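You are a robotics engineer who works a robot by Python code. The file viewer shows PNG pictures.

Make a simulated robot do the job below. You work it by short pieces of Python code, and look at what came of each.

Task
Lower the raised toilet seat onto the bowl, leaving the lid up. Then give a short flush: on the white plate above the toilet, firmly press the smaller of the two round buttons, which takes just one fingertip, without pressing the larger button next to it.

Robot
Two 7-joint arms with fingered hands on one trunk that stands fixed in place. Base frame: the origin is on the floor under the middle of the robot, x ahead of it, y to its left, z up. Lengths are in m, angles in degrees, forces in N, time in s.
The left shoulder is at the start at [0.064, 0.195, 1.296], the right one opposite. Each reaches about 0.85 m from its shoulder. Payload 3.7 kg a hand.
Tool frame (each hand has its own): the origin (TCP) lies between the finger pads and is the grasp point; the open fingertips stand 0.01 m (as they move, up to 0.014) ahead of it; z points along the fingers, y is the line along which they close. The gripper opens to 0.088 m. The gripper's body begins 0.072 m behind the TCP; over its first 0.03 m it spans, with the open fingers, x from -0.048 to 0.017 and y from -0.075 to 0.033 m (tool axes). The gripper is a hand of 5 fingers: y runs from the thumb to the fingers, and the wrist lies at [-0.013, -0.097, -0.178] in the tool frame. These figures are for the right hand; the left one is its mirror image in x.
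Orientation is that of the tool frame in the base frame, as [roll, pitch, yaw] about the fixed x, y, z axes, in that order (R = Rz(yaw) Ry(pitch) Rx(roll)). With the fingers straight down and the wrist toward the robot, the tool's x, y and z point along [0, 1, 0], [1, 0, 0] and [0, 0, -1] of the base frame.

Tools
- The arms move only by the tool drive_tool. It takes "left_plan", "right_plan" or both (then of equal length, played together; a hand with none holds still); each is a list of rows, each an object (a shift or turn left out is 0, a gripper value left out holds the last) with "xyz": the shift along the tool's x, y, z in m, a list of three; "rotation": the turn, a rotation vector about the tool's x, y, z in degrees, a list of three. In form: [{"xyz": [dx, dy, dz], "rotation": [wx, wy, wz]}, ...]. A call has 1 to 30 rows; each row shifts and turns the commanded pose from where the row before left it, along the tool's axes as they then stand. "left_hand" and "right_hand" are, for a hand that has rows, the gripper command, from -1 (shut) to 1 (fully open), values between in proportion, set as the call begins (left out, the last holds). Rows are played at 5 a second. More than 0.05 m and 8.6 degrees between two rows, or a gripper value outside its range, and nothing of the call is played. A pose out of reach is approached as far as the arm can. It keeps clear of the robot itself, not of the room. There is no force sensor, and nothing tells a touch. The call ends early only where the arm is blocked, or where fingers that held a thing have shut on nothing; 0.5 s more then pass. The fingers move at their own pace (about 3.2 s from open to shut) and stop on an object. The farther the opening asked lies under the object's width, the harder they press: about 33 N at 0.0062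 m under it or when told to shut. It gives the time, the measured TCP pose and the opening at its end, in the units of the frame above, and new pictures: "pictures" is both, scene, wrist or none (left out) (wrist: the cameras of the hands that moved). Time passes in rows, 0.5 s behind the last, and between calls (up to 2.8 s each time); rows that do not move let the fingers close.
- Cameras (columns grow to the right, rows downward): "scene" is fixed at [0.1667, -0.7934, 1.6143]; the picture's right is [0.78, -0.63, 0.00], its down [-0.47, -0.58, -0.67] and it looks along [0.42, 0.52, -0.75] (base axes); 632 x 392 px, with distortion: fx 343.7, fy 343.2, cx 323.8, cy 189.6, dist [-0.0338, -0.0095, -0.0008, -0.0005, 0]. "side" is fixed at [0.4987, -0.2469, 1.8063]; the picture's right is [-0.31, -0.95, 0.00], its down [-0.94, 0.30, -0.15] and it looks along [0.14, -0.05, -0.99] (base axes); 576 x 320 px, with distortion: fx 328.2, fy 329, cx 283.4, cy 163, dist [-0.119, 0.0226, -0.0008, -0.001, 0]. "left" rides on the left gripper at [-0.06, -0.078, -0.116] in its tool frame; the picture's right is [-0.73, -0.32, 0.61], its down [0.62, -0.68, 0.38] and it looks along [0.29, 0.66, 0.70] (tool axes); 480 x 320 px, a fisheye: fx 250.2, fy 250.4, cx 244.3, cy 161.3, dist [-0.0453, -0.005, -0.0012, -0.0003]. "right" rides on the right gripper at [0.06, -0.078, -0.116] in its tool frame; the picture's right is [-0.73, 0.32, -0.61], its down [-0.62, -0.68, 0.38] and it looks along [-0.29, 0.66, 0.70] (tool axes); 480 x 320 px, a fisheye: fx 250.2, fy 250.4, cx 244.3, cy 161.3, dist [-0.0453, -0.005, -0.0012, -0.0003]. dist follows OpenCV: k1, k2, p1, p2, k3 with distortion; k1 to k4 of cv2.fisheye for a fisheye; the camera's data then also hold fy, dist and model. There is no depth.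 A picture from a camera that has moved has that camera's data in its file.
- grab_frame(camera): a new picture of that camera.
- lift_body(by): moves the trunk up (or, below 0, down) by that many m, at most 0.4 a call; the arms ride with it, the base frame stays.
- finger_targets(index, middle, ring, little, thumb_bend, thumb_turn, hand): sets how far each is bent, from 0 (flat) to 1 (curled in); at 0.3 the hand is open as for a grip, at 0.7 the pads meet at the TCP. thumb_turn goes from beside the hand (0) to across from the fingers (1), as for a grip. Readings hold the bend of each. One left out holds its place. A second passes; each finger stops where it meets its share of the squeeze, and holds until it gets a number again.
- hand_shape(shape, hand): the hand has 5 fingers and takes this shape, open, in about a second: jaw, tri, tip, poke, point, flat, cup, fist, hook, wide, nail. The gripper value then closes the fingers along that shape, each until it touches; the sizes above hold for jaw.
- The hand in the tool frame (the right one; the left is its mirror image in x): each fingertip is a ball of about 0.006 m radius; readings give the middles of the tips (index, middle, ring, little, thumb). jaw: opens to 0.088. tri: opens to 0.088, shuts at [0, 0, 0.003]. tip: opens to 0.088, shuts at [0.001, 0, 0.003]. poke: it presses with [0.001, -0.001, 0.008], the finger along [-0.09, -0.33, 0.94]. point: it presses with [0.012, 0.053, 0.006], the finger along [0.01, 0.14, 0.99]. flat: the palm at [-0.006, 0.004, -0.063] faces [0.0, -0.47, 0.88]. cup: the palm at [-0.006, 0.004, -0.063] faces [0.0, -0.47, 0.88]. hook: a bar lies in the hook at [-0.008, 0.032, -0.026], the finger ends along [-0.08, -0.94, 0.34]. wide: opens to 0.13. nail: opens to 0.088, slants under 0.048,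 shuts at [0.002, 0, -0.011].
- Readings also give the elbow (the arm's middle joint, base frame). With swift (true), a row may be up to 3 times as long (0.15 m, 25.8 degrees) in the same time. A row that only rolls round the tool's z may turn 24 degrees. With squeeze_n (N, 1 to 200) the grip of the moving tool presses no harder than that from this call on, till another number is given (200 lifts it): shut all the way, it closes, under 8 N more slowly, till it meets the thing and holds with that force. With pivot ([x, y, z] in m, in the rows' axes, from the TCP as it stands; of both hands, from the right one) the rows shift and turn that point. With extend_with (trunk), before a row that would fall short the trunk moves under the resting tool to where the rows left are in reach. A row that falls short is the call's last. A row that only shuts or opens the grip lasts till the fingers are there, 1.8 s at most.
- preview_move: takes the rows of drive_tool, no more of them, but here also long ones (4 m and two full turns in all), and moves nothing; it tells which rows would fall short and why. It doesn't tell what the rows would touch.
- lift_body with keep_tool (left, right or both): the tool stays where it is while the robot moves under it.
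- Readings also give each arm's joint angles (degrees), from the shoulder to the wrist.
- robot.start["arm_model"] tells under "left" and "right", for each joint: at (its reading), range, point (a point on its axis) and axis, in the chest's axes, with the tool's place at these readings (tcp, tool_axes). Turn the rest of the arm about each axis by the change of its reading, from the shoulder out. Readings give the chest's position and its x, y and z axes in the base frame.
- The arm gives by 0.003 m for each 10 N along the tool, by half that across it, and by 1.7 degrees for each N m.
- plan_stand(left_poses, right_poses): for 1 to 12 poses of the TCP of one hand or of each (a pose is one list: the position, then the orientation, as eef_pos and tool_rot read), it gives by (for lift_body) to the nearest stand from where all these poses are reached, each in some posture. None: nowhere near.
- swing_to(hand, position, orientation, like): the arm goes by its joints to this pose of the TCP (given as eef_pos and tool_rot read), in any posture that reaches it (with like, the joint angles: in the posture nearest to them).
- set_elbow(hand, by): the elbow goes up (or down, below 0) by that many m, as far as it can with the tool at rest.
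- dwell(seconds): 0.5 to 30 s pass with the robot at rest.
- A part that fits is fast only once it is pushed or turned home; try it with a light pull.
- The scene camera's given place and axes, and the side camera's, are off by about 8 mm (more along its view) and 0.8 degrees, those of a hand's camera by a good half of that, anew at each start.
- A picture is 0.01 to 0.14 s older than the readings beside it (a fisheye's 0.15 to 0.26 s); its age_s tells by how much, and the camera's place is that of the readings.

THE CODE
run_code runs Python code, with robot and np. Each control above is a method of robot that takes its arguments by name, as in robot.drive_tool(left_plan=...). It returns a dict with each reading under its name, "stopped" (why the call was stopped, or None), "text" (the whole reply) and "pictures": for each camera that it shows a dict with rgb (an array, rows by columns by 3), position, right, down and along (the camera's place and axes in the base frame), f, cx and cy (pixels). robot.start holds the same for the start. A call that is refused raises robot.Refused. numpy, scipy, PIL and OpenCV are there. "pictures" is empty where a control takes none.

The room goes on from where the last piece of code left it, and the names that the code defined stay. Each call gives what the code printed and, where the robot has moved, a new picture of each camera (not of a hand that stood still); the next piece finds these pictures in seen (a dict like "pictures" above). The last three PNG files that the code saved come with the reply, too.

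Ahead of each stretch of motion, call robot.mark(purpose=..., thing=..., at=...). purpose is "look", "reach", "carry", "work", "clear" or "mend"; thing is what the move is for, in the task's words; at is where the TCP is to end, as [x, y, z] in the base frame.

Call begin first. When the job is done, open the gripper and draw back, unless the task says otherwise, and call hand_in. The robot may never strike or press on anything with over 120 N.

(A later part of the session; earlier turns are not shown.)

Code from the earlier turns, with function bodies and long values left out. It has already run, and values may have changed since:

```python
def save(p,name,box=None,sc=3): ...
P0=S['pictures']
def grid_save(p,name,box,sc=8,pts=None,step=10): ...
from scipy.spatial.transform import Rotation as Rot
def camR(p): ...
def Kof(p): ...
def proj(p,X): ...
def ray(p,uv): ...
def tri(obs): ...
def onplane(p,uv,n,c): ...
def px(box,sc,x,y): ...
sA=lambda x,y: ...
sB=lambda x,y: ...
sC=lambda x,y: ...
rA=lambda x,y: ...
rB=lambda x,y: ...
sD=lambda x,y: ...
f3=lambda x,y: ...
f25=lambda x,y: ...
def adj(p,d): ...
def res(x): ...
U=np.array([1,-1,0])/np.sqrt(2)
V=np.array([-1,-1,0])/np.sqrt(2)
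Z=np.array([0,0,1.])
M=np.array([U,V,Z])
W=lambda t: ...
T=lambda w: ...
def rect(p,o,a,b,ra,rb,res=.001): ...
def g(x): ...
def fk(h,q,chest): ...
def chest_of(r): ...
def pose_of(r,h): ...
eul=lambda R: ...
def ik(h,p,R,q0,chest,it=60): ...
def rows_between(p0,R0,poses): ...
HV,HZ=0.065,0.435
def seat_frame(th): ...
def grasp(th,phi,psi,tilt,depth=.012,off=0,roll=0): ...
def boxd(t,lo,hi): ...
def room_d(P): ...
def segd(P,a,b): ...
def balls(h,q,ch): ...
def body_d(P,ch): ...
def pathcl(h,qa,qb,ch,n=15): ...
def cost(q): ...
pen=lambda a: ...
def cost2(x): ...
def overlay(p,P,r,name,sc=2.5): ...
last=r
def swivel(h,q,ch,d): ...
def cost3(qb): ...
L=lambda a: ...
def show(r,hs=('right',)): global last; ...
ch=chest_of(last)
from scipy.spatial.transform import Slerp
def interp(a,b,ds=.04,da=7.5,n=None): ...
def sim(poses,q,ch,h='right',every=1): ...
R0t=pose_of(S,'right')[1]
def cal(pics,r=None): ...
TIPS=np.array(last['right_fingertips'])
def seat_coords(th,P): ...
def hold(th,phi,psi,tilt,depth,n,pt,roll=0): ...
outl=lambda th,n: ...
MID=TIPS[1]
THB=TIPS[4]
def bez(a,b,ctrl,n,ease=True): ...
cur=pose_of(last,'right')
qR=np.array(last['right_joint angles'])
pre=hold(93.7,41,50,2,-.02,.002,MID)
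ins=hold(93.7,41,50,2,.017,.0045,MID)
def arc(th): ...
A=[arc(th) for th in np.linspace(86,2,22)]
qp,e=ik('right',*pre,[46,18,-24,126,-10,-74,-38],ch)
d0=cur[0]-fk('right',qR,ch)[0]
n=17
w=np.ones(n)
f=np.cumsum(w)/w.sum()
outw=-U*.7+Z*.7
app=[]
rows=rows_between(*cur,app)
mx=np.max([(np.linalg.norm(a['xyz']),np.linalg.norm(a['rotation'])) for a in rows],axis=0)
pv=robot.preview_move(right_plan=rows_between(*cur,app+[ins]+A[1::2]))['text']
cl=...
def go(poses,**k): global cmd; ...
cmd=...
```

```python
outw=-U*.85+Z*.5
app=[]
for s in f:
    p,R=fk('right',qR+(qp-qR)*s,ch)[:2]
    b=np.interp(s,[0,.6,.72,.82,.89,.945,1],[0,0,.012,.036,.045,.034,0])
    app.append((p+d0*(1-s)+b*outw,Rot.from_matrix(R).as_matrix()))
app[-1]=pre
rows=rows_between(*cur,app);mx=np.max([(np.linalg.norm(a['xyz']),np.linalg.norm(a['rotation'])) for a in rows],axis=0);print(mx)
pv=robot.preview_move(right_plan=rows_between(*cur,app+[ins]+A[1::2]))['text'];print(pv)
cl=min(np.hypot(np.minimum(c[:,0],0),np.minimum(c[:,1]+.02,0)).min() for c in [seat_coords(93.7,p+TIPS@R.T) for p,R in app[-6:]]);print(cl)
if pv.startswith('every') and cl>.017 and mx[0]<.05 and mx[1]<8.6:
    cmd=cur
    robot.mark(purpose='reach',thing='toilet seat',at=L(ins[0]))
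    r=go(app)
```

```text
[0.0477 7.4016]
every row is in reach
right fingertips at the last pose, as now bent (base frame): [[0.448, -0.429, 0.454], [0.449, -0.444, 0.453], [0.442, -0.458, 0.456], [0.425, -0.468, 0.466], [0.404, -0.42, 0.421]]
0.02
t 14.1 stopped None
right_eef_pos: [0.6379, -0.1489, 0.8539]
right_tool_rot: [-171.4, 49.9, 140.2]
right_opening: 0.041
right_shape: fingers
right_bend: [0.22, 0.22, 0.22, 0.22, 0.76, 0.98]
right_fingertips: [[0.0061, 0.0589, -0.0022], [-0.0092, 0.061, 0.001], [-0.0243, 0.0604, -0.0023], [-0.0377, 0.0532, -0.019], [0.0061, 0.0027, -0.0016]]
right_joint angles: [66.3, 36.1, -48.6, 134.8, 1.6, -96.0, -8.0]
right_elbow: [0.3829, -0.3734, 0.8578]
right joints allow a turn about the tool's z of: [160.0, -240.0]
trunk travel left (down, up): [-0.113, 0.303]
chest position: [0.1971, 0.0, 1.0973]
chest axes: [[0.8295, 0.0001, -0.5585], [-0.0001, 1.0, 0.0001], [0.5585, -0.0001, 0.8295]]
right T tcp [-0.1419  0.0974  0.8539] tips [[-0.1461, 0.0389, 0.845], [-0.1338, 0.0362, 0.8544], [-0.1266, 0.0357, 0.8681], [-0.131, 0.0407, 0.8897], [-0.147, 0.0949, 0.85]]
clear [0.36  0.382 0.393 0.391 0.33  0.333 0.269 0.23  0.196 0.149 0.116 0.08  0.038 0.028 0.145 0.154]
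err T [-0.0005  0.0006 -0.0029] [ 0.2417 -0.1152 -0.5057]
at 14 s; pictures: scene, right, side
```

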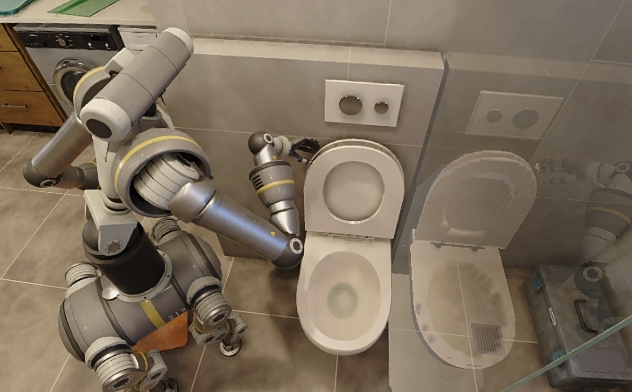

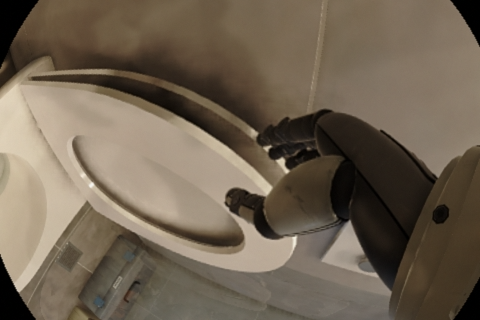

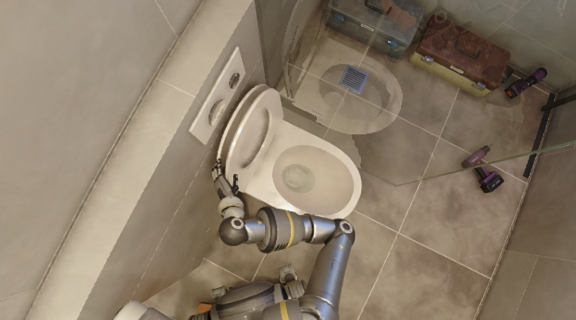

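```python
Q=cal(seen);Q3=Q;p,R=pose_of(last,'right');tips=p+TIPS@R.T
print(seat_coords(93.7,tips))
ph=np.radians(np.linspace(-90,90,61))
def outl(th,n):
    o,er,en=seat_frame(th)
    a=o-.181*np.sin(ph)[:,None]*U+(.247+.216*np.cos(ph))[:,None]*er+n*en
    return np.vstack([a,o-.181*U+np.linspace(.24,.02,12)[:,None]*er+n*en])
def ov(c,th=93.7): return [(proj(Q[c],outl(th,-.02)),(255,0,0)),(proj(Q[c],outl(th,-.008)),(0,0,255)),(proj(Q[c],outl(96.2,-.005)),(0,255,0)),(proj(Q[c],tips),(255,0,255))]
grid_save(Q['right'],'a.png',(0,30,340,290),4,ov('right')+[(proj(Q['right'],ins[0]+TIPS@ins[1].T),(255,255,0))])
grid_save(Q['side'],'b.png',(195,135,265,205),13,ov('side'))
grid_save(Q['scene'],'c.png',(275,120,345,190),13,ov('scene'))
```

```text
[[-0.021  -0.0004]
 [-0.018   0.0017]
 [-0.0227  0.0013]
 [-0.0415 -0.0051]
 [-0.0226 -0.0566]]
at 14 s; pictures: a.png, b.png, c.png
```

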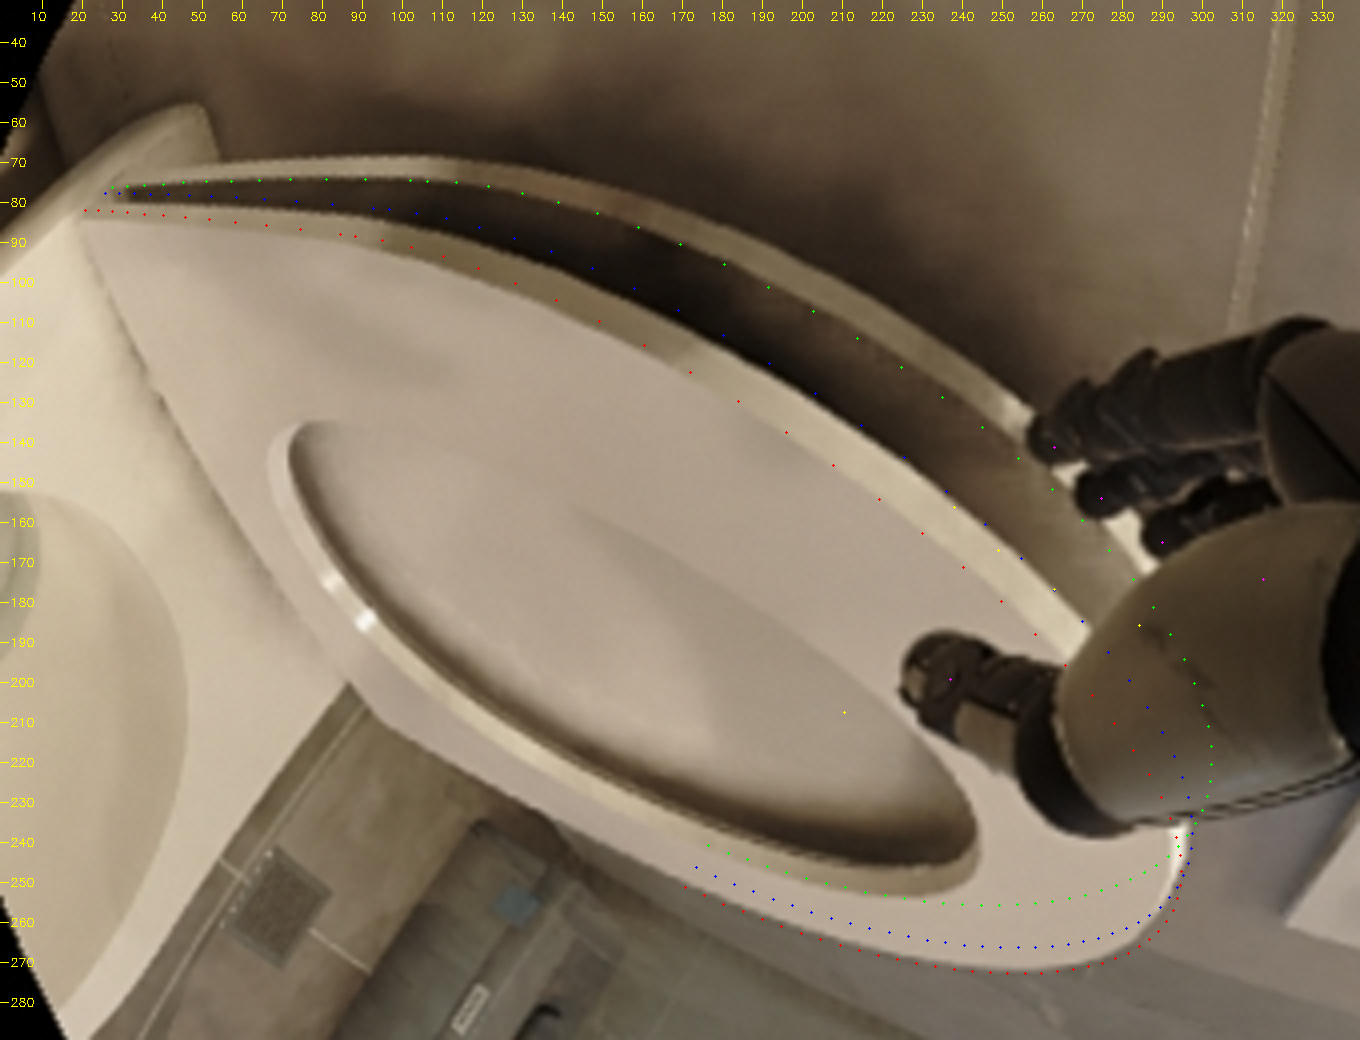

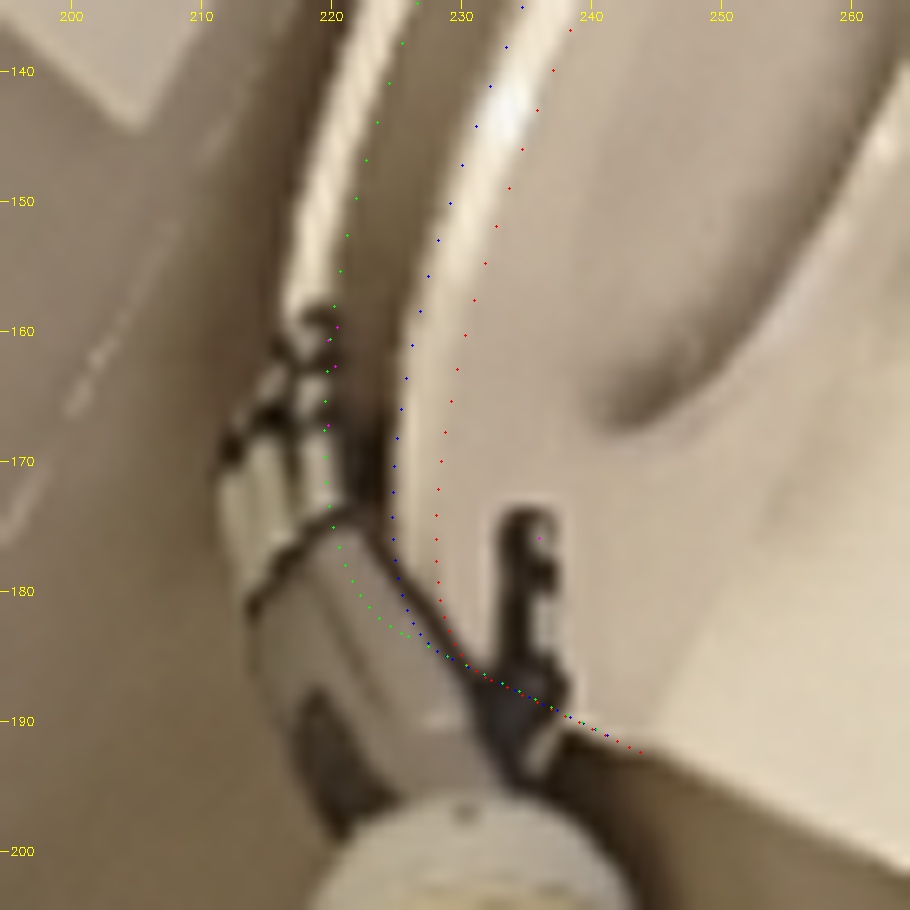

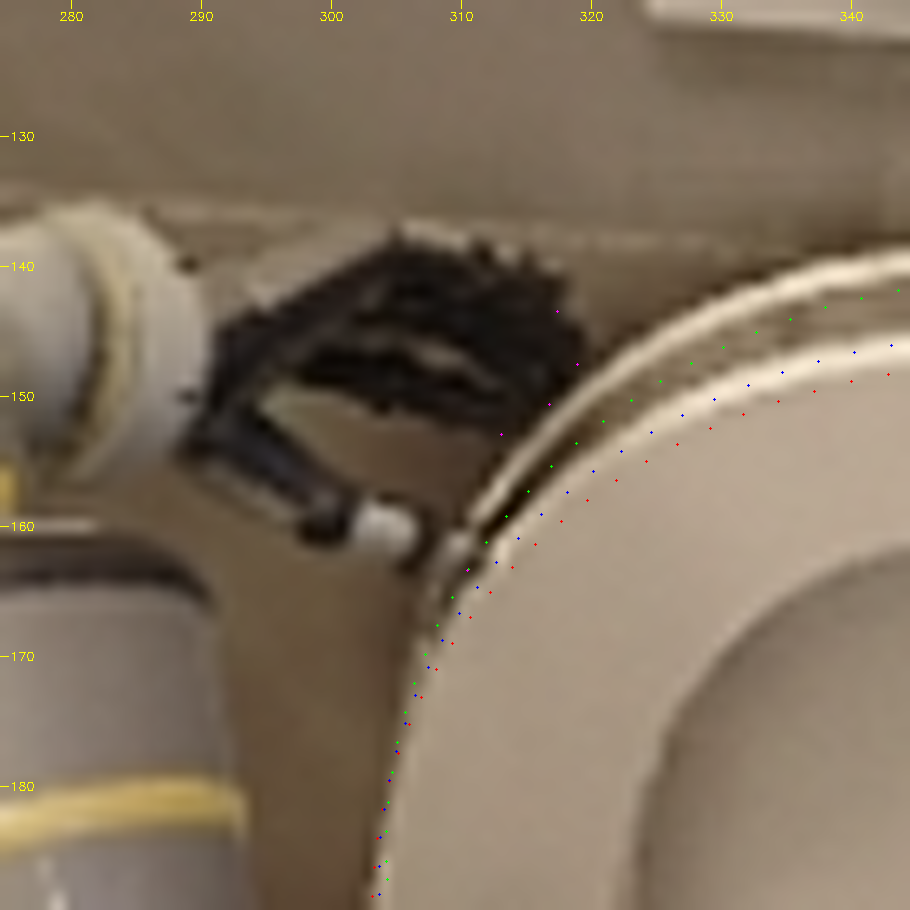

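```python
insP=[hold(93.7,41,50,2,d,n_,MID) for d,n_ in [(-.009,.001),(.002,.001),(.011,.0015),(.017,.002)]]
pull=[arc(th) for th in [88.2,86.7,84.7,82.2,79.4,76.5,74,72]]
robot.mark(purpose='work',thing='toilet seat',at=L(arc(1)[0]))
r=go(insP+pull,pictures='both')
E=r['pictures']
save(E['right'],'a.png',sc=2)
```

```text
t 17.0 stopped None
right_eef_pos: [0.5771, -0.2526, 0.7964]
right_tool_rot: [160.3, 44.8, 116.9]
right_opening: 0.0404
right_shape: fingers
right_bend: [0.23, 0.22, 0.22, 0.22, 0.75, 0.98]
right_fingertips: [[0.0059, 0.0575, -0.0008], [-0.0092, 0.061, 0.001], [-0.0243, 0.0604, -0.0023], [-0.0377, 0.0532, -0.019], [0.0055, 0.0014, -0.0011]]
right_joint angles: [28.5, 66.8, -33.0, 141.3, -19.1, -58.1, 28.9]
right_elbow: [0.2271, -0.4932, 0.9384]
right joints allow a turn about the tool's z of: [190.0, -230.0]
trunk travel left (down, up): [-0.113, 0.303]
chest position: [0.1974, 0.0001, 1.0971]
chest axes: [[0.8291, 0.0, -0.559], [0.0, 1.0, 0.0], [0.559, -0.0001, 0.8291]]
right T tcp [-0.1116  0.2137  0.7964] tips [[-0.1123, 0.1568, 0.8065], [-0.1006, 0.1565, 0.8168], [-0.0929, 0.1608, 0.8295], [-0.0966, 0.1726, 0.8484], [-0.116, 0.2112, 0.7936]]
clear [0.36  0.431 0.469 0.414 0.355 0.365 0.36  0.362 0.358 0.301 0.26  0.216 0.168 0.152 0.261 0.275]
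err T [-0.0015 -0.0004 -0.0008] [ 0.0078 -0.0315 -0.4625]
at 17 s; pictures: scene, right, side, a.png
```

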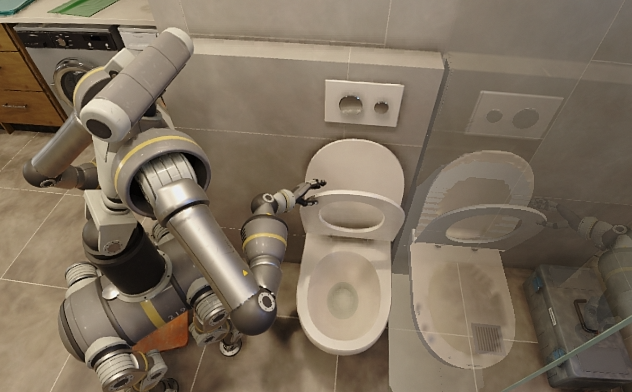

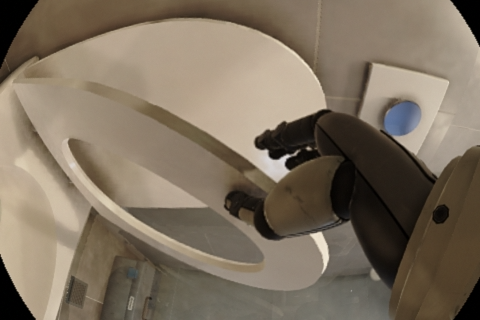

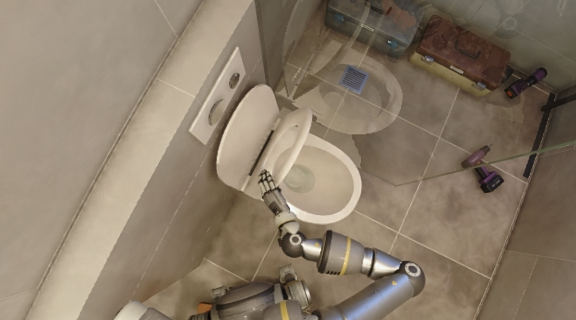

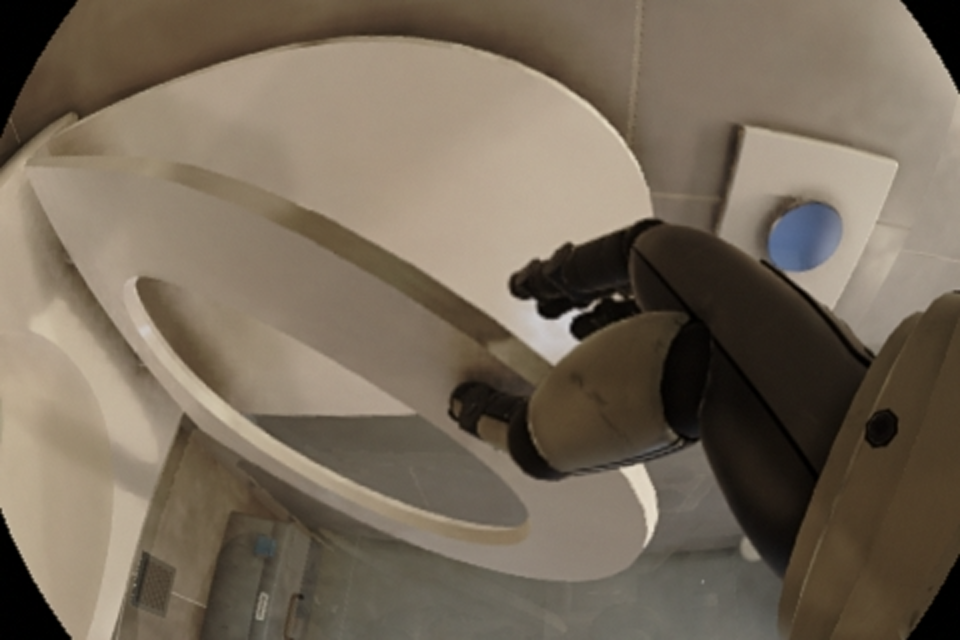

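```python
def upd():
    global Q,p,R,tips
    Q=cal(seen);p,R=pose_of(last,'right');tips=p+np.array(last['right_fingertips'])@R.T
upd();Q4=Q
print(seat_coords(72,tips))
grid_save(Q['right'],'a.png',(0,30,340,300),4,ov('right',72))
grid_save(Q['side'],'b.png',(205,75,335,215),7,ov('side',72))
grid_save(Q['scene'],'c.png',(285,130,415,250),8,ov('scene',72))
A=[arc(th) for th in np.linspace(69,1,25)]
sim(A,last['right_joint angles'],ch,every=2)
print(robot.preview_move(right_plan=rows_between(*cmd,A))['text'])
```

```text
[[ 0.0236  0.0275]
 [ 0.026   0.031 ]
 [ 0.0217  0.0308]
 [ 0.0026  0.0254]
 [ 0.0178 -0.0283]]
0 [-0.11   0.233  0.789] [ 21.  71. -30. 141. -26. -55.  38.] 0.0001 room 0.281 0.171 body 0.189 elb [-0.19  0.65  0.96]
2 [-0.11   0.267  0.771] [  8.  76. -25. 139. -39. -53.  57.] 0.0001 room 0.317 0.207 body 0.199 elb [-0.19  0.67  0.99]
4 [-0.11   0.299  0.749] [ -3.  80. -23. 136. -53. -55.  74.] 0.0 room 0.351 0.242 body 0.21 elb [-0.19  0.67  1.01]
6 [-0.11   0.329  0.725] [ -9.  80. -23. 131. -64. -57.  87.] 0.0 room 0.36 0.274 body 0.214 elb [-0.2   0.68  1.02]
8 [-0.111  0.357  0.697] [-11.  77. -24. 125. -70. -58.  96.] 0.0 room 0.36 0.285 body 0.188 elb [-0.21  0.69  1.  ]
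10 [-0.111  0.381  0.667] [-12.  73. -26. 120. -75. -58. 104.] 0.0 room 0.36 0.282 body 0.164 elb [-0.23  0.69  0.99]
12 [-0.111  0.403  0.635] [-10.  68. -27. 113. -79. -57. 111.] 0.0 room 0.36 0.279 body 0.142 elb [-0.25  0.7   0.97]
14 [-0.111  0.421  0.601] [ -8.  64. -29. 105. -84. -55. 120.] 0.0 room 0.36 0.276 body 0.123 elb [-0.26  0.7   0.95]
16 [-0.112  0.436  0.565] [ -5.  59. -32.  97. -89. -53. 129.] 0.0 room 0.36 0.274 body 0.106 elb [-0.28  0.69  0.93]
18 [-0.112  0.447  0.528] [ -0.  54. -34.  87. -93. -53. 138.] 0.0 room 0.36 0.271 body 0.092 elb [-0.29  0.68  0.9 ]
20 [-0.112  0.455  0.49 ] [  5.  49. -37.  76. -98. -53. 149.] 0.0001 room 0.36 0.269 body 0.083 elb [-0.31  0.66  0.87]
22 [-0.113  0.458  0.451] [  12.   43.  -42.   62. -104.  -55.  161.] 0.0001 room 0.36 0.268 body 0.079 elb [-0.31  0.63  0.84]
24 [-0.113  0.458  0.412] [ 26.  40. -67.  48. -90. -64. 170.] 0.0091 room 0.36 0.268 body 0.069 elb [-0.29  0.59  0.82]
every row is in reach
right fingertips at the last pose, as now bent (base frame): [[0.448, -0.429, 0.445], [0.449, -0.445, 0.446], [0.443, -0.459, 0.449], [0.425, -0.469, 0.458], [0.403, -0.421, 0.413]]
at 17 s; pictures: scene, side, a.png, b.png, c.png
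```

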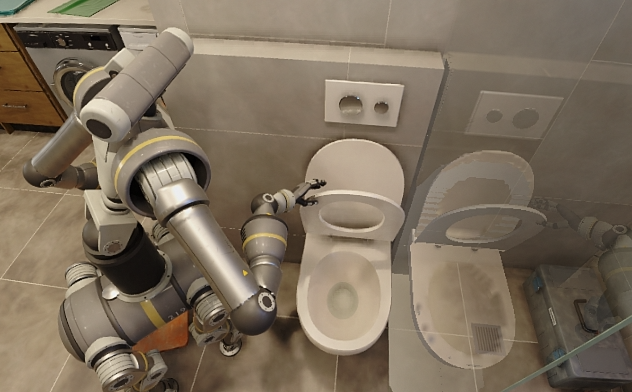

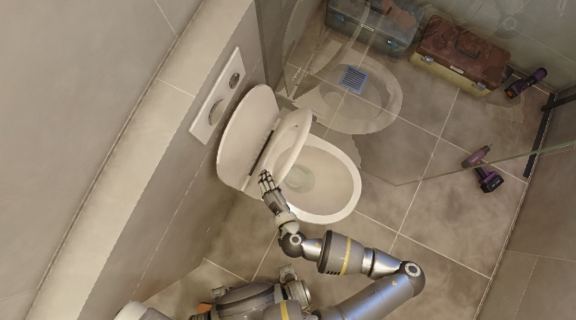

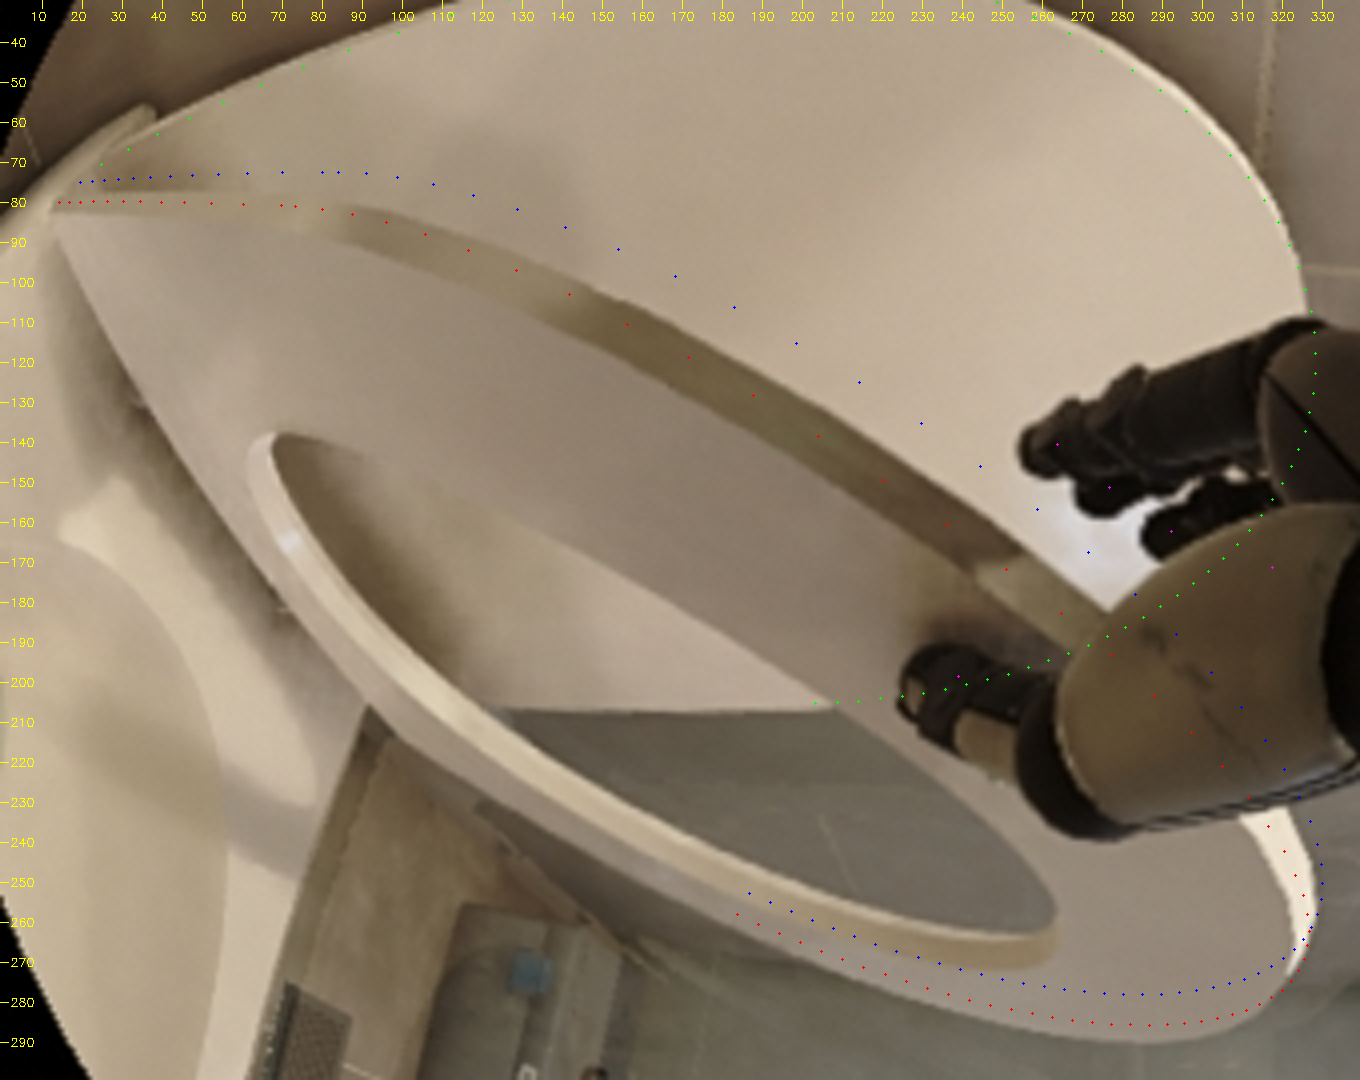

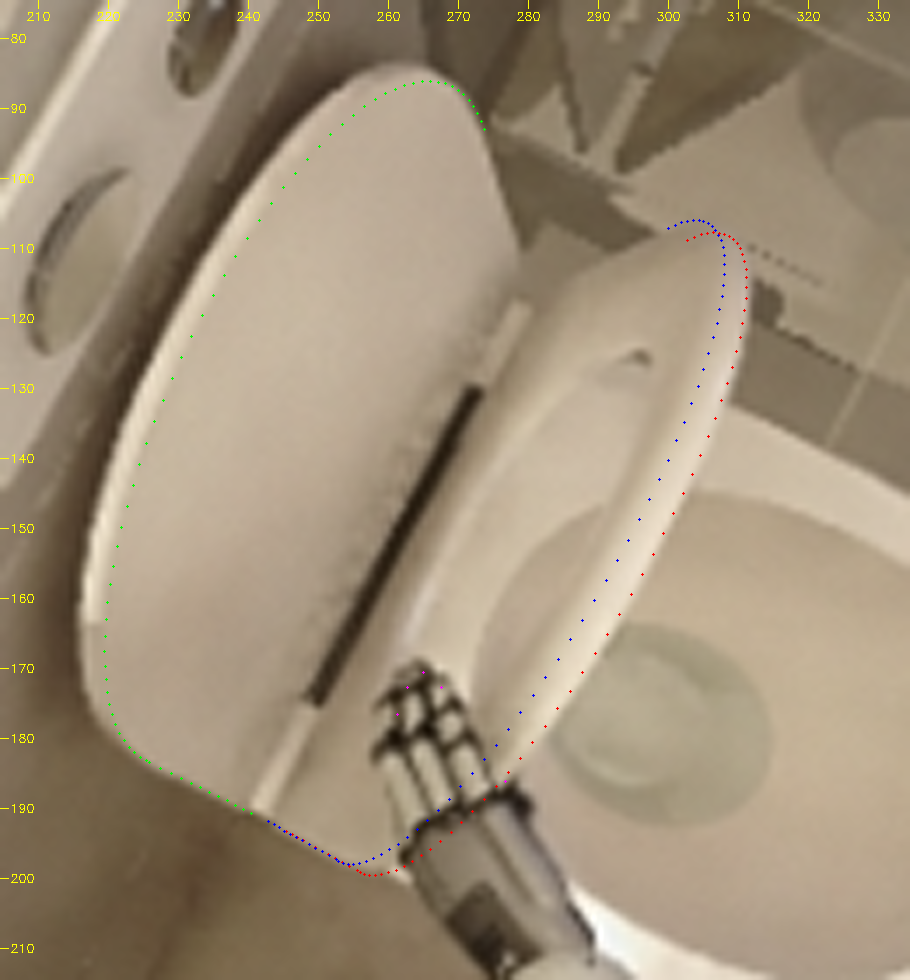

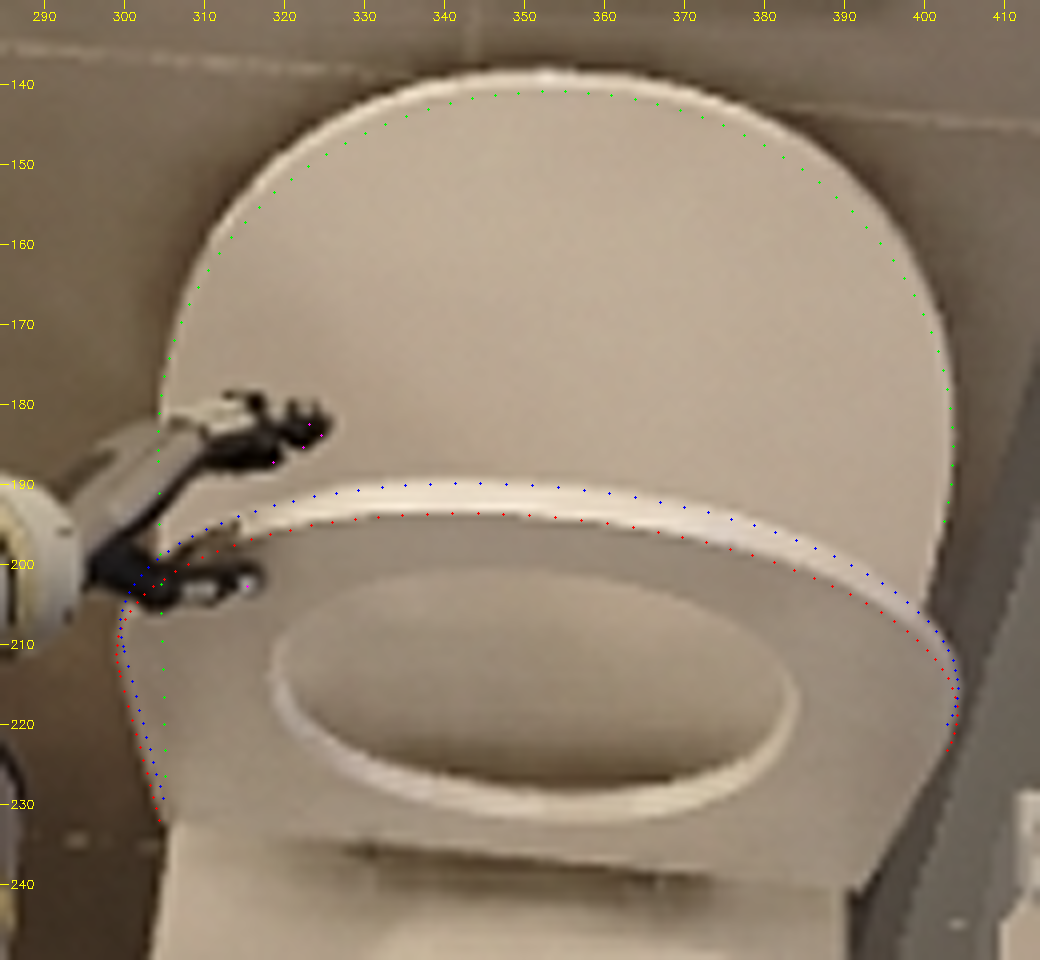

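```python
print('hinge',T(onplane(Q['side'],[(272.5,130),(249.3,175)],Z,.435)))
def atz(z,depth): return hold(0,45.5,58,55,depth,z-HZ,THB)
BT=np.array([0.0581,0.010,1.0231]);PK=np.array([.001,-.001,.008]);FD=np.array([-.09,-.33,.94]);FD/=np.linalg.norm(FD)
def poke(gap,roll=35,du=0,dz=0):
    yl=np.array([0,1.,0]);yl-=FD*(yl@FD);yl/=np.linalg.norm(yl)
    yw=U*np.cos(np.radians(roll))+Z*np.sin(np.radians(roll))
    R=np.c_[np.cross(yw,-V),yw,-V]@np.c_[np.cross(yl,FD),yl,FD].T
    return W(BT+[du,gap,dz])-R@PK,R
A=[arc(th) for th in np.linspace(67,5,14)]
end=[atz(.425,.016),atz(.422,.002),atz(.417,-.008),atz(.425,-.03),atz(.52,-.035)]
for roll in (0,35,70):
    print(roll,np.degrees(Rot.from_matrix(end[-1][1].T@poke(.04,roll)[1]).magnitude()))
    print(robot.preview_move(right_plan=rows_between(*cmd,A+end+interp(end[-1],poke(.04,roll),n=9)+[poke(-.015,roll)]))['text'])
sim(A+end+interp(end[-1],poke(.04,35),n=12),last['right_joint angles'],ch)
```

```text
hinge [[ 0.1094  0.0653  0.435 ]
 [-0.1063  0.0672  0.435 ]]
0 95.1567355778769
every row is in reach
right fingertips at the last pose, as now bent (base frame): [[0.869, -0.274, 1.025], [0.873, -0.276, 1.01], [0.87, -0.276, 0.995], [0.854, -0.276, 0.979], [0.845, -0.224, 1.024]]
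35 86.67190981071921
every row is in reach
right fingertips at the last pose, as now bent (base frame): [[0.86, -0.265, 1.053], [0.87, -0.272, 1.044], [0.874, -0.279, 1.031], [0.866, -0.287, 1.011], [0.843, -0.223, 1.023]]
70 89.0775239133438
every row is in reach
right fingertips at the last pose, as now bent (base frame): [[0.842, -0.247, 1.07], [0.854, -0.256, 1.07], [0.862, -0.268, 1.063], [0.862, -0.283, 1.047], [0.843, -0.222, 1.021]]
0 [-0.11   0.245  0.783] [ 16.  73. -28. 141. -30. -54.  45.] 0.0 room 0.294 0.184 body 0.192 elb [-0.19  0.66  0.97]
1 [-0.11   0.273  0.767] [  5.  77. -24. 139. -42. -53.  60.] 0.0002 room 0.324 0.214 body 0.201 elb [-0.19  0.67  1.  ]
2 [-0.11   0.3    0.748] [ -4.  80. -22. 136. -53. -54.  74.] 0.0 room 0.352 0.243 body 0.21 elb [-0.19  0.67  1.01]
3 [-0.11   0.326  0.728] [ -9.  79. -22. 132. -62. -56.  85.] 0.0001 room 0.36 0.271 body 0.218 elb [-0.2   0.68  1.01]
4 [-0.111  0.349  0.705] [-12.  77. -22. 127. -69. -57.  93.] 0.0 room 0.36 0.285 body 0.195 elb [-0.21  0.69  1.01]
5 [-0.111  0.371  0.681] [-13.  74. -24. 122. -73. -57. 100.] 0.0 room 0.36 0.283 body 0.174 elb [-0.22  0.69  1.  ]
6 [-0.111  0.391  0.654] [-12.  70. -25. 117. -77. -57. 106.] 0.0 room 0.36 0.28 body 0.155 elb [-0.24  0.7   0.98]
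7 [-0.111  0.408  0.627] [-11.  67. -26. 111. -81. -55. 113.] 0.0 room 0.36 0.278 body 0.137 elb [-0.26  0.7   0.96]
8 [-0.111  0.423  0.598] [ -9.  63. -28. 105. -85. -54. 120.] 0.0 room 0.36 0.276 body 0.121 elb [-0.27  0.7   0.95]
9 [-0.112  0.435  0.567] [ -6.  59. -30.  97. -89. -53. 128.] 0.0001 room 0.36 0.274 body 0.107 elb [-0.28  0.69  0.93]
10 [-0.112  0.445  0.536] [ -2.  55. -32.  90. -93. -52. 136.] 0.0001 room 0.36 0.272 body 0.095 elb [-0.3   0.69  0.9 ]
11 [-0.112  0.452  0.504] [  2.  50. -35.  81. -97. -52. 144.] 0.0001 room 0.36 0.27 body 0.086 elb [-0.3   0.67  0.88]
12 [-0.113  0.457  0.472] [   8.   46.  -38.   70. -102.  -53.  154.] 0.0002 room 0.36 0.269 body 0.08 elb [-0.31  0.65  0.86]
13 [-0.113  0.459  0.439] [  14.   40.  -42.   57. -107.  -55.  165.] 0.0 room 0.36 0.267 body 0.079 elb [-0.32  0.62  0.83]
14 [-0.115  0.459  0.422] [ 25.  42. -66.  51. -90. -64. 170.] 0.0055 room 0.36 0.269 body 0.075 elb [-0.29  0.6   0.82]
15 [-0.125  0.468  0.419] [ 23.  42. -66.  51. -90. -66. 170.] 0.0075 room 0.36 0.28 body 0.067 elb [-0.29  0.6   0.82]
16 [-0.133  0.474  0.414] [ 23.  41. -67.  50. -90. -67. 170.] 0.0106 room 0.36 0.288 body 0.059 elb [-0.3   0.6   0.82]
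17 [-0.15   0.488  0.422] [ 20.  42. -67.  53. -90. -69. 170.] 0.0075 room 0.36 0.304 body 0.044 elb [-0.3   0.61  0.83]
18 [-0.154  0.492  0.517] [ 11.  60. -63.  83. -83. -73. 158.] 0.0001 room 0.36 0.307 body 0.061 elb [-0.26  0.67  0.91]
19 [-0.136  0.455  0.559] [ 12.  65. -62.  91. -84. -73. 161.] 0.0001 room 0.36 0.289 body 0.095 elb [-0.24  0.67  0.93]
20 [-0.119  0.419  0.601] [ 13.  69. -60.  98. -84. -72. 164.] 0.0 room 0.36 0.271 body 0.135 elb [-0.22  0.67  0.95]
21 [-0.101  0.383  0.643] [ 16.  73. -58. 104. -84. -71. 167.] 0.0 room 0.36 0.253 body 0.168 elb [-0.21  0.67  0.96]
22 [-0.083  0.347  0.685] [  3.  71. -37. 109. -87. -63. 170.] 0.0004 room 0.35 0.235 body 0.198 elb [-0.22  0.68  0.97]
23 [-0.066  0.311  0.727] [ -4.  63. -16. 113. -90. -51. 170.] 0.0075 room 0.333 0.219 body 0.227 elb [-0.25  0.69  0.95]
24 [-0.048  0.275  0.769] [ -1.  56.  -8. 116. -90. -40. 170.] 0.0119 room 0.314 0.201 body 0.212 elb [-0.28  0.68  0.91]
25 [-0.03   0.238  0.811] [  6.  46.  -2. 117. -90. -28. 170.] 0.0127 room 0.293 0.183 body 0.19 elb [-0.3   0.66  0.87]
26 [-0.013  0.202  0.853] [ 15.  37.   2. 116. -90. -17. 170.] 0.0107 room 0.272 0.164 body 0.168 elb [-0.31  0.61  0.83]
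27 [0.005 0.166 0.895] [ 25.  29.   4. 114. -90.  -9. 170.] 0.0076 room 0.246 0.145 body 0.153 elb [-0.31  0.56  0.79]
28 [0.022 0.13  0.937] [ 35.  22.   5. 110. -90.  -4. 170.] 0.0056 room 0.201 0.104 body 0.146 elb [-0.3   0.49  0.78]
29 [0.04  0.094 0.979] [ 45.  16.   5. 106. -90.  -2. 170.] 0.0064 room 0.155 0.058 body 0.144 elb [-0.28  0.43  0.78]
30 [0.058 0.058 1.021] [ 54.  10.   5. 100. -90.  -1. 170.] 0.0109 room 0.111 0.021 body 0.145 elb [-0.27  0.37  0.79]
at 17 s; pictures: scene, side
```

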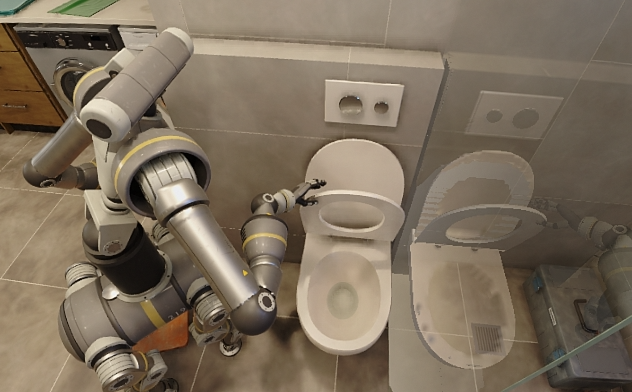

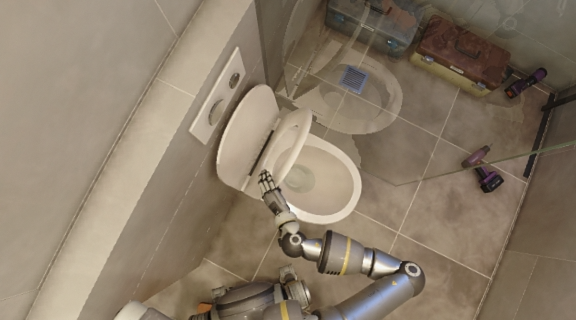

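```python
n=21;w=np.ones(n);w[:2]=[.35,.7];w[-3:]=[.8,.55,.3];ths=72-(72-5.5)*np.cumsum(w)/w.sum()
A=[arc(th) for th in ths]
pv=robot.preview_move(right_plan=rows_between(*cmd,A+end))['text'];print(pv)
if pv.startswith('every'):
    r=go(A)
```

```text
every row is in reach
right fingertips at the last pose, as now bent (base frame): [[0.395, -0.425, 0.55], [0.396, -0.44, 0.551], [0.39, -0.454, 0.553], [0.372, -0.464, 0.562], [0.351, -0.415, 0.518]]
t 21.7 stopped None
right_eef_pos: [0.3924, -0.4232, 0.4401]
right_tool_rot: [146.2, 4.9, 79.3]
right_opening: 0.0507
right_shape: fingers
right_bend: [0.22, 0.22, 0.22, 0.23, 0.71, 0.94]
right_fingertips: [[0.007, 0.0582, -0.0018], [-0.0103, 0.0614, 0.0011], [-0.0243, 0.0604, -0.0023], [-0.0376, 0.0521, -0.0211], [0.0101, -0.0063, 0.0026]]
right_joint angles: [12.7, 41.8, -43.6, 59.2, -104.6, -55.5, 163.7]
right_elbow: [0.1401, -0.3995, 0.8337]
right joints allow a turn about the tool's z of: [310.0, -160.0]
trunk travel left (down, up): [-0.113, 0.303]
chest position: [0.1967, 0.0003, 1.0972]
chest axes: [[0.8294, -0.0002, -0.5587], [0.0, 1.0, -0.0002], [0.5587, 0.0002, 0.8294]]
right T tcp [-0.1216  0.4649  0.4401] tips [[-0.088, 0.4301, 0.4733], [-0.0747, 0.442, 0.4741], [-0.0692, 0.4549, 0.4776], [-0.0766, 0.4748, 0.4897], [-0.1301, 0.4591, 0.4336]]
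clear [0.36  0.43  0.489 0.51  0.482 0.472 0.447 0.434 0.431 0.446 0.398 0.347 0.299 0.275 0.362 0.459]
err T [-0.0088  0.0062 -0.0028] [ 1.0359 -0.0374 -0.5297]
at 22 s; pictures: scene, right, side
```

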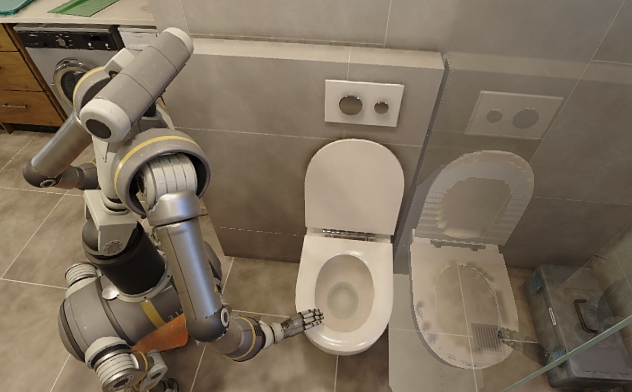

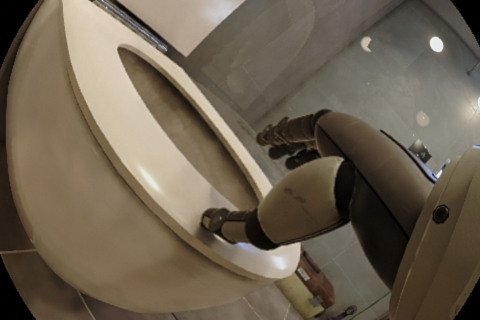

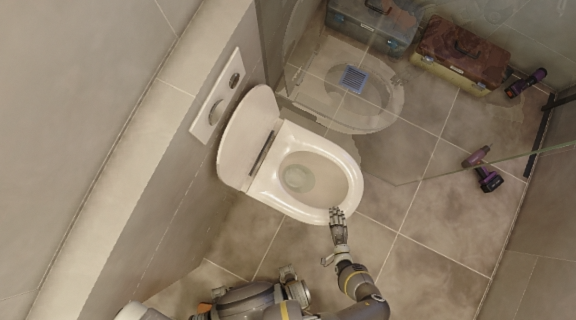

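```python
upd();Q5=Q
print(seat_coords(5.5,tips))
grid_save(Q['right'],'a.png',(0,30,400,320),3.5,ov('right',6))
grid_save(Q['side'],'b.png',(255,125,395,265),7,ov('side',6))
grid_save(Q['scene'],'c.png',(255,230,405,380),7,ov('scene',6))
```

```text
[[ 0.0516  0.0031]
 [ 0.053   0.0028]
 [ 0.0465  0.005 ]
 [ 0.0251  0.0151]
 [ 0.0031 -0.0392]]
at 22 s; pictures: a.png, b.png, c.png
```

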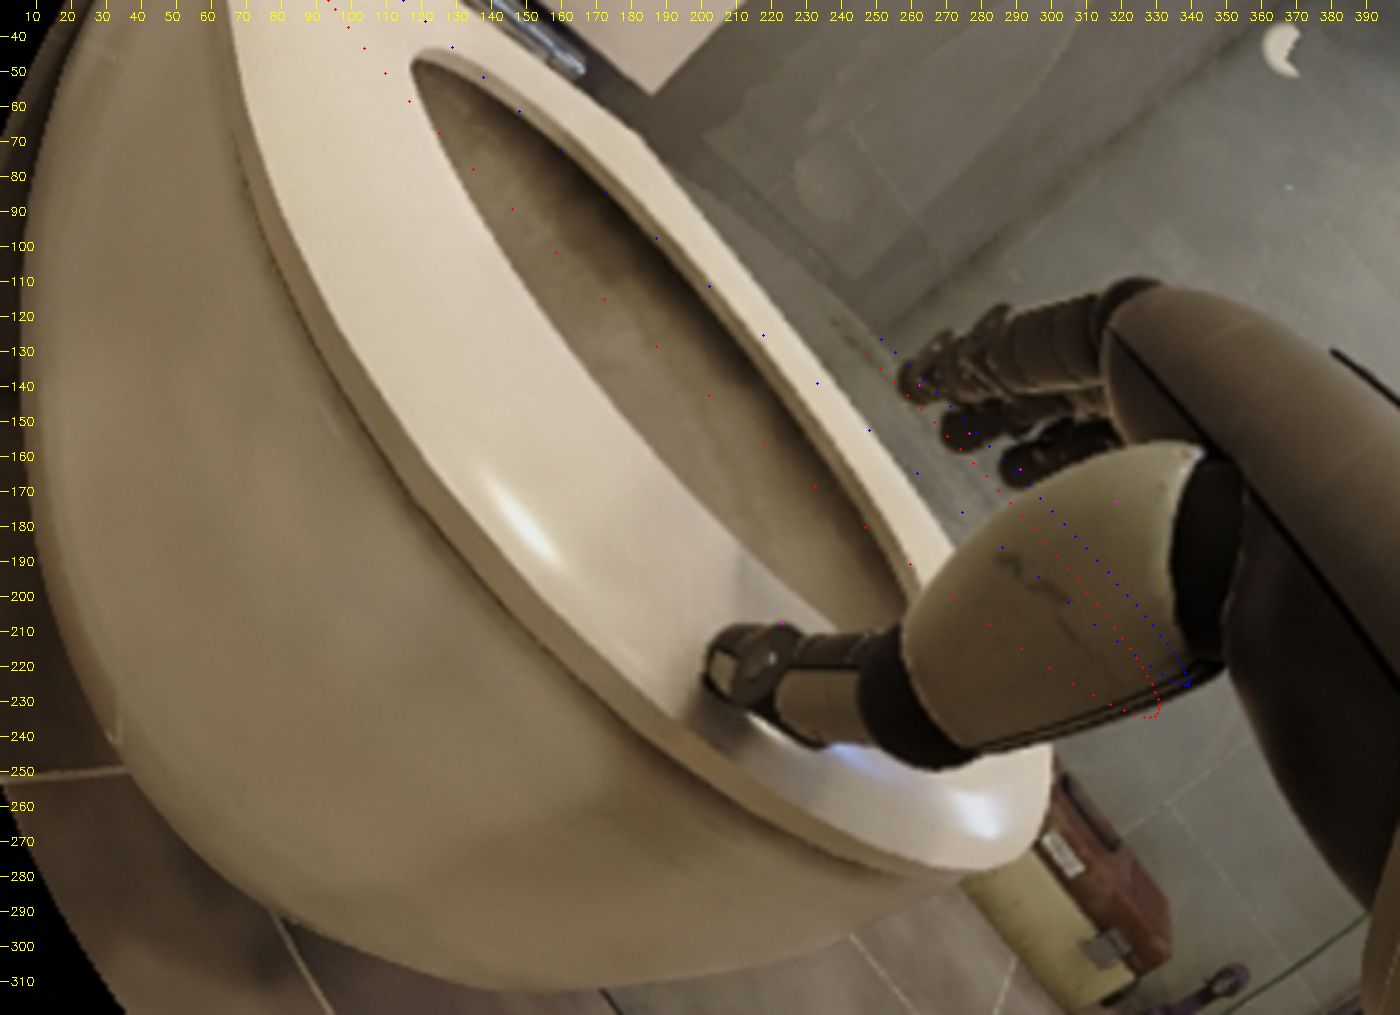

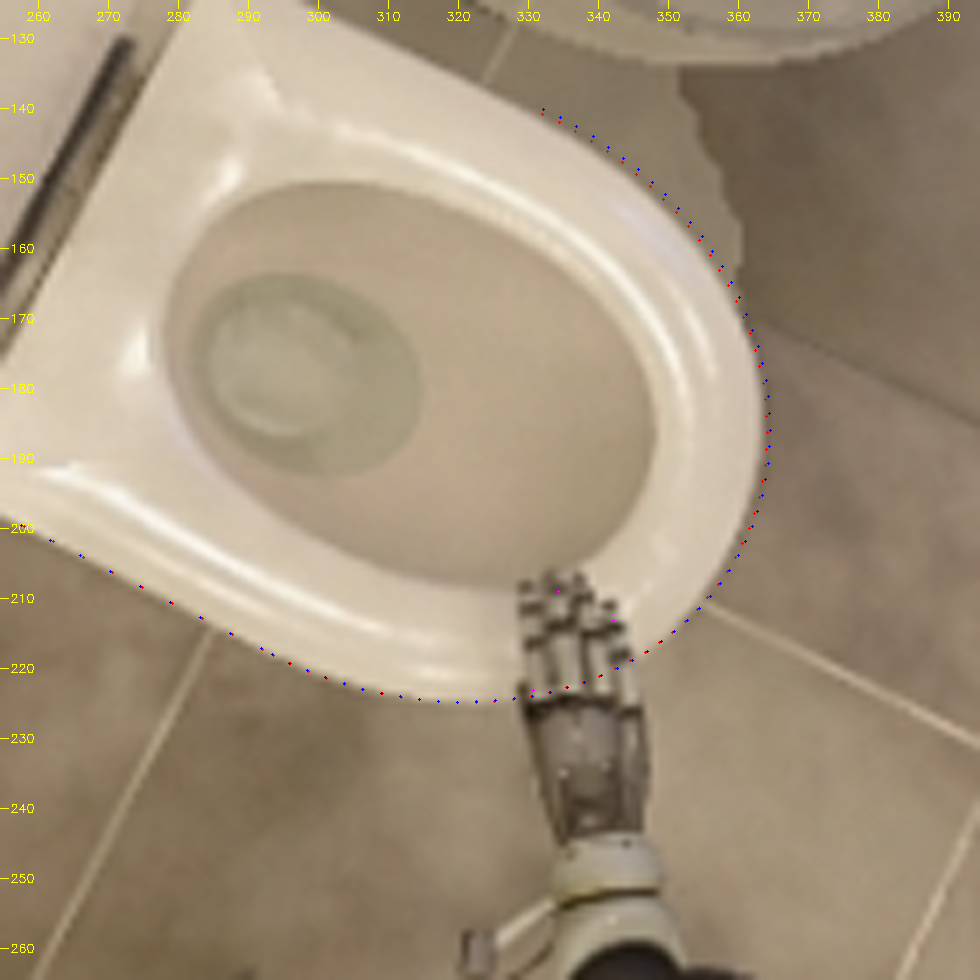

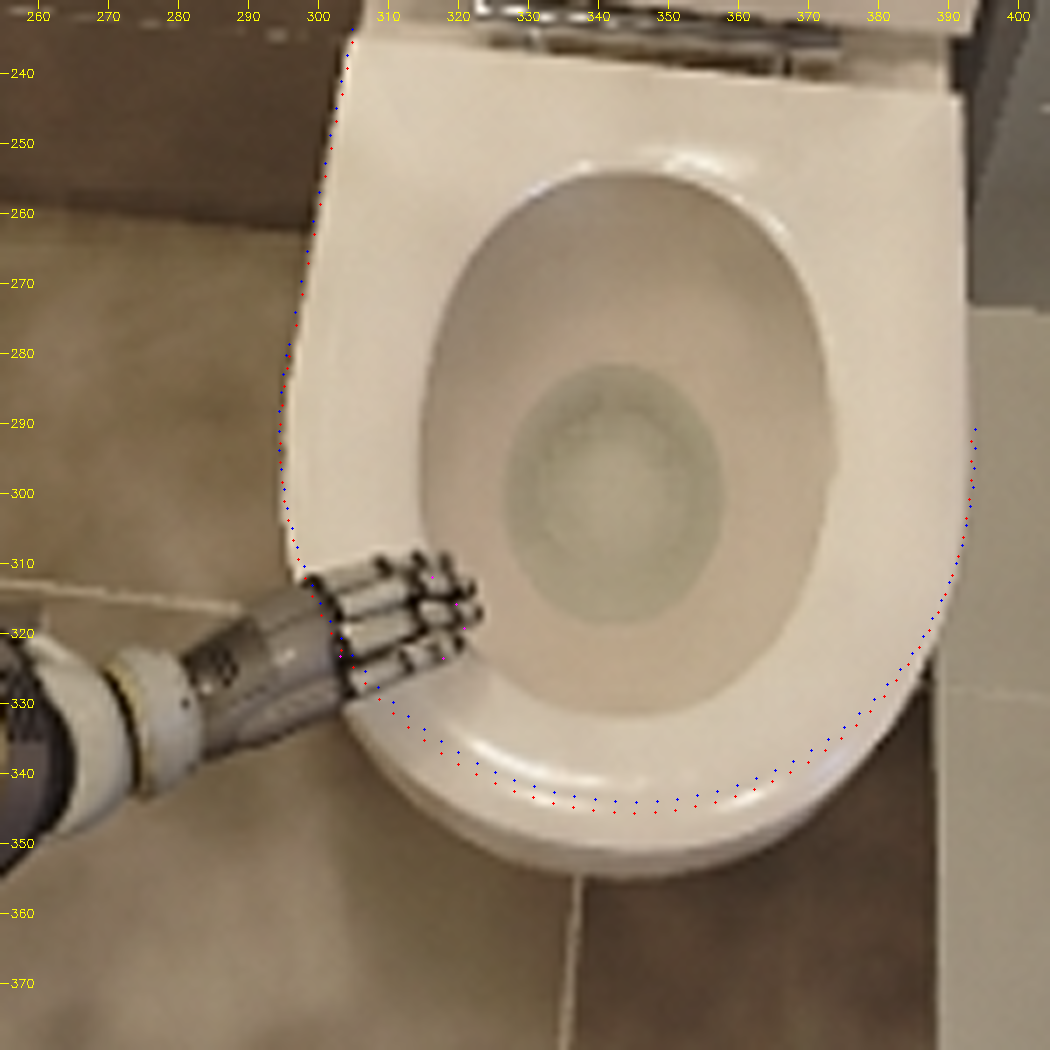

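```python
g=robot.grab_frame(camera='right');print(g['text'])
pc=seen['right'];Rc=camR(pc)@camR(P0['right']).T@R0t
pt=pc['position']-Rc@np.array([.06,-.078,-.116]);print(T(pt),T(cmd[0]),Rot.from_matrix(cmd[1].T@Rc).as_rotvec(degrees=True))
Q=cal({**seen,**g['pictures']})
grid_save(Q['right'],'a.png',(0,0,400,320),3.5,ov('right',0))
grid_save(Q['scene'],'c.png',(255,125,425,380),5,ov('scene',0))
```

```text
taken
[-0.1197  0.466   0.4389] [-0.1128  0.4587  0.4429] [ 0.9815  0.0382 -0.5199]
at 22 s; pictures: a.png, c.png
```

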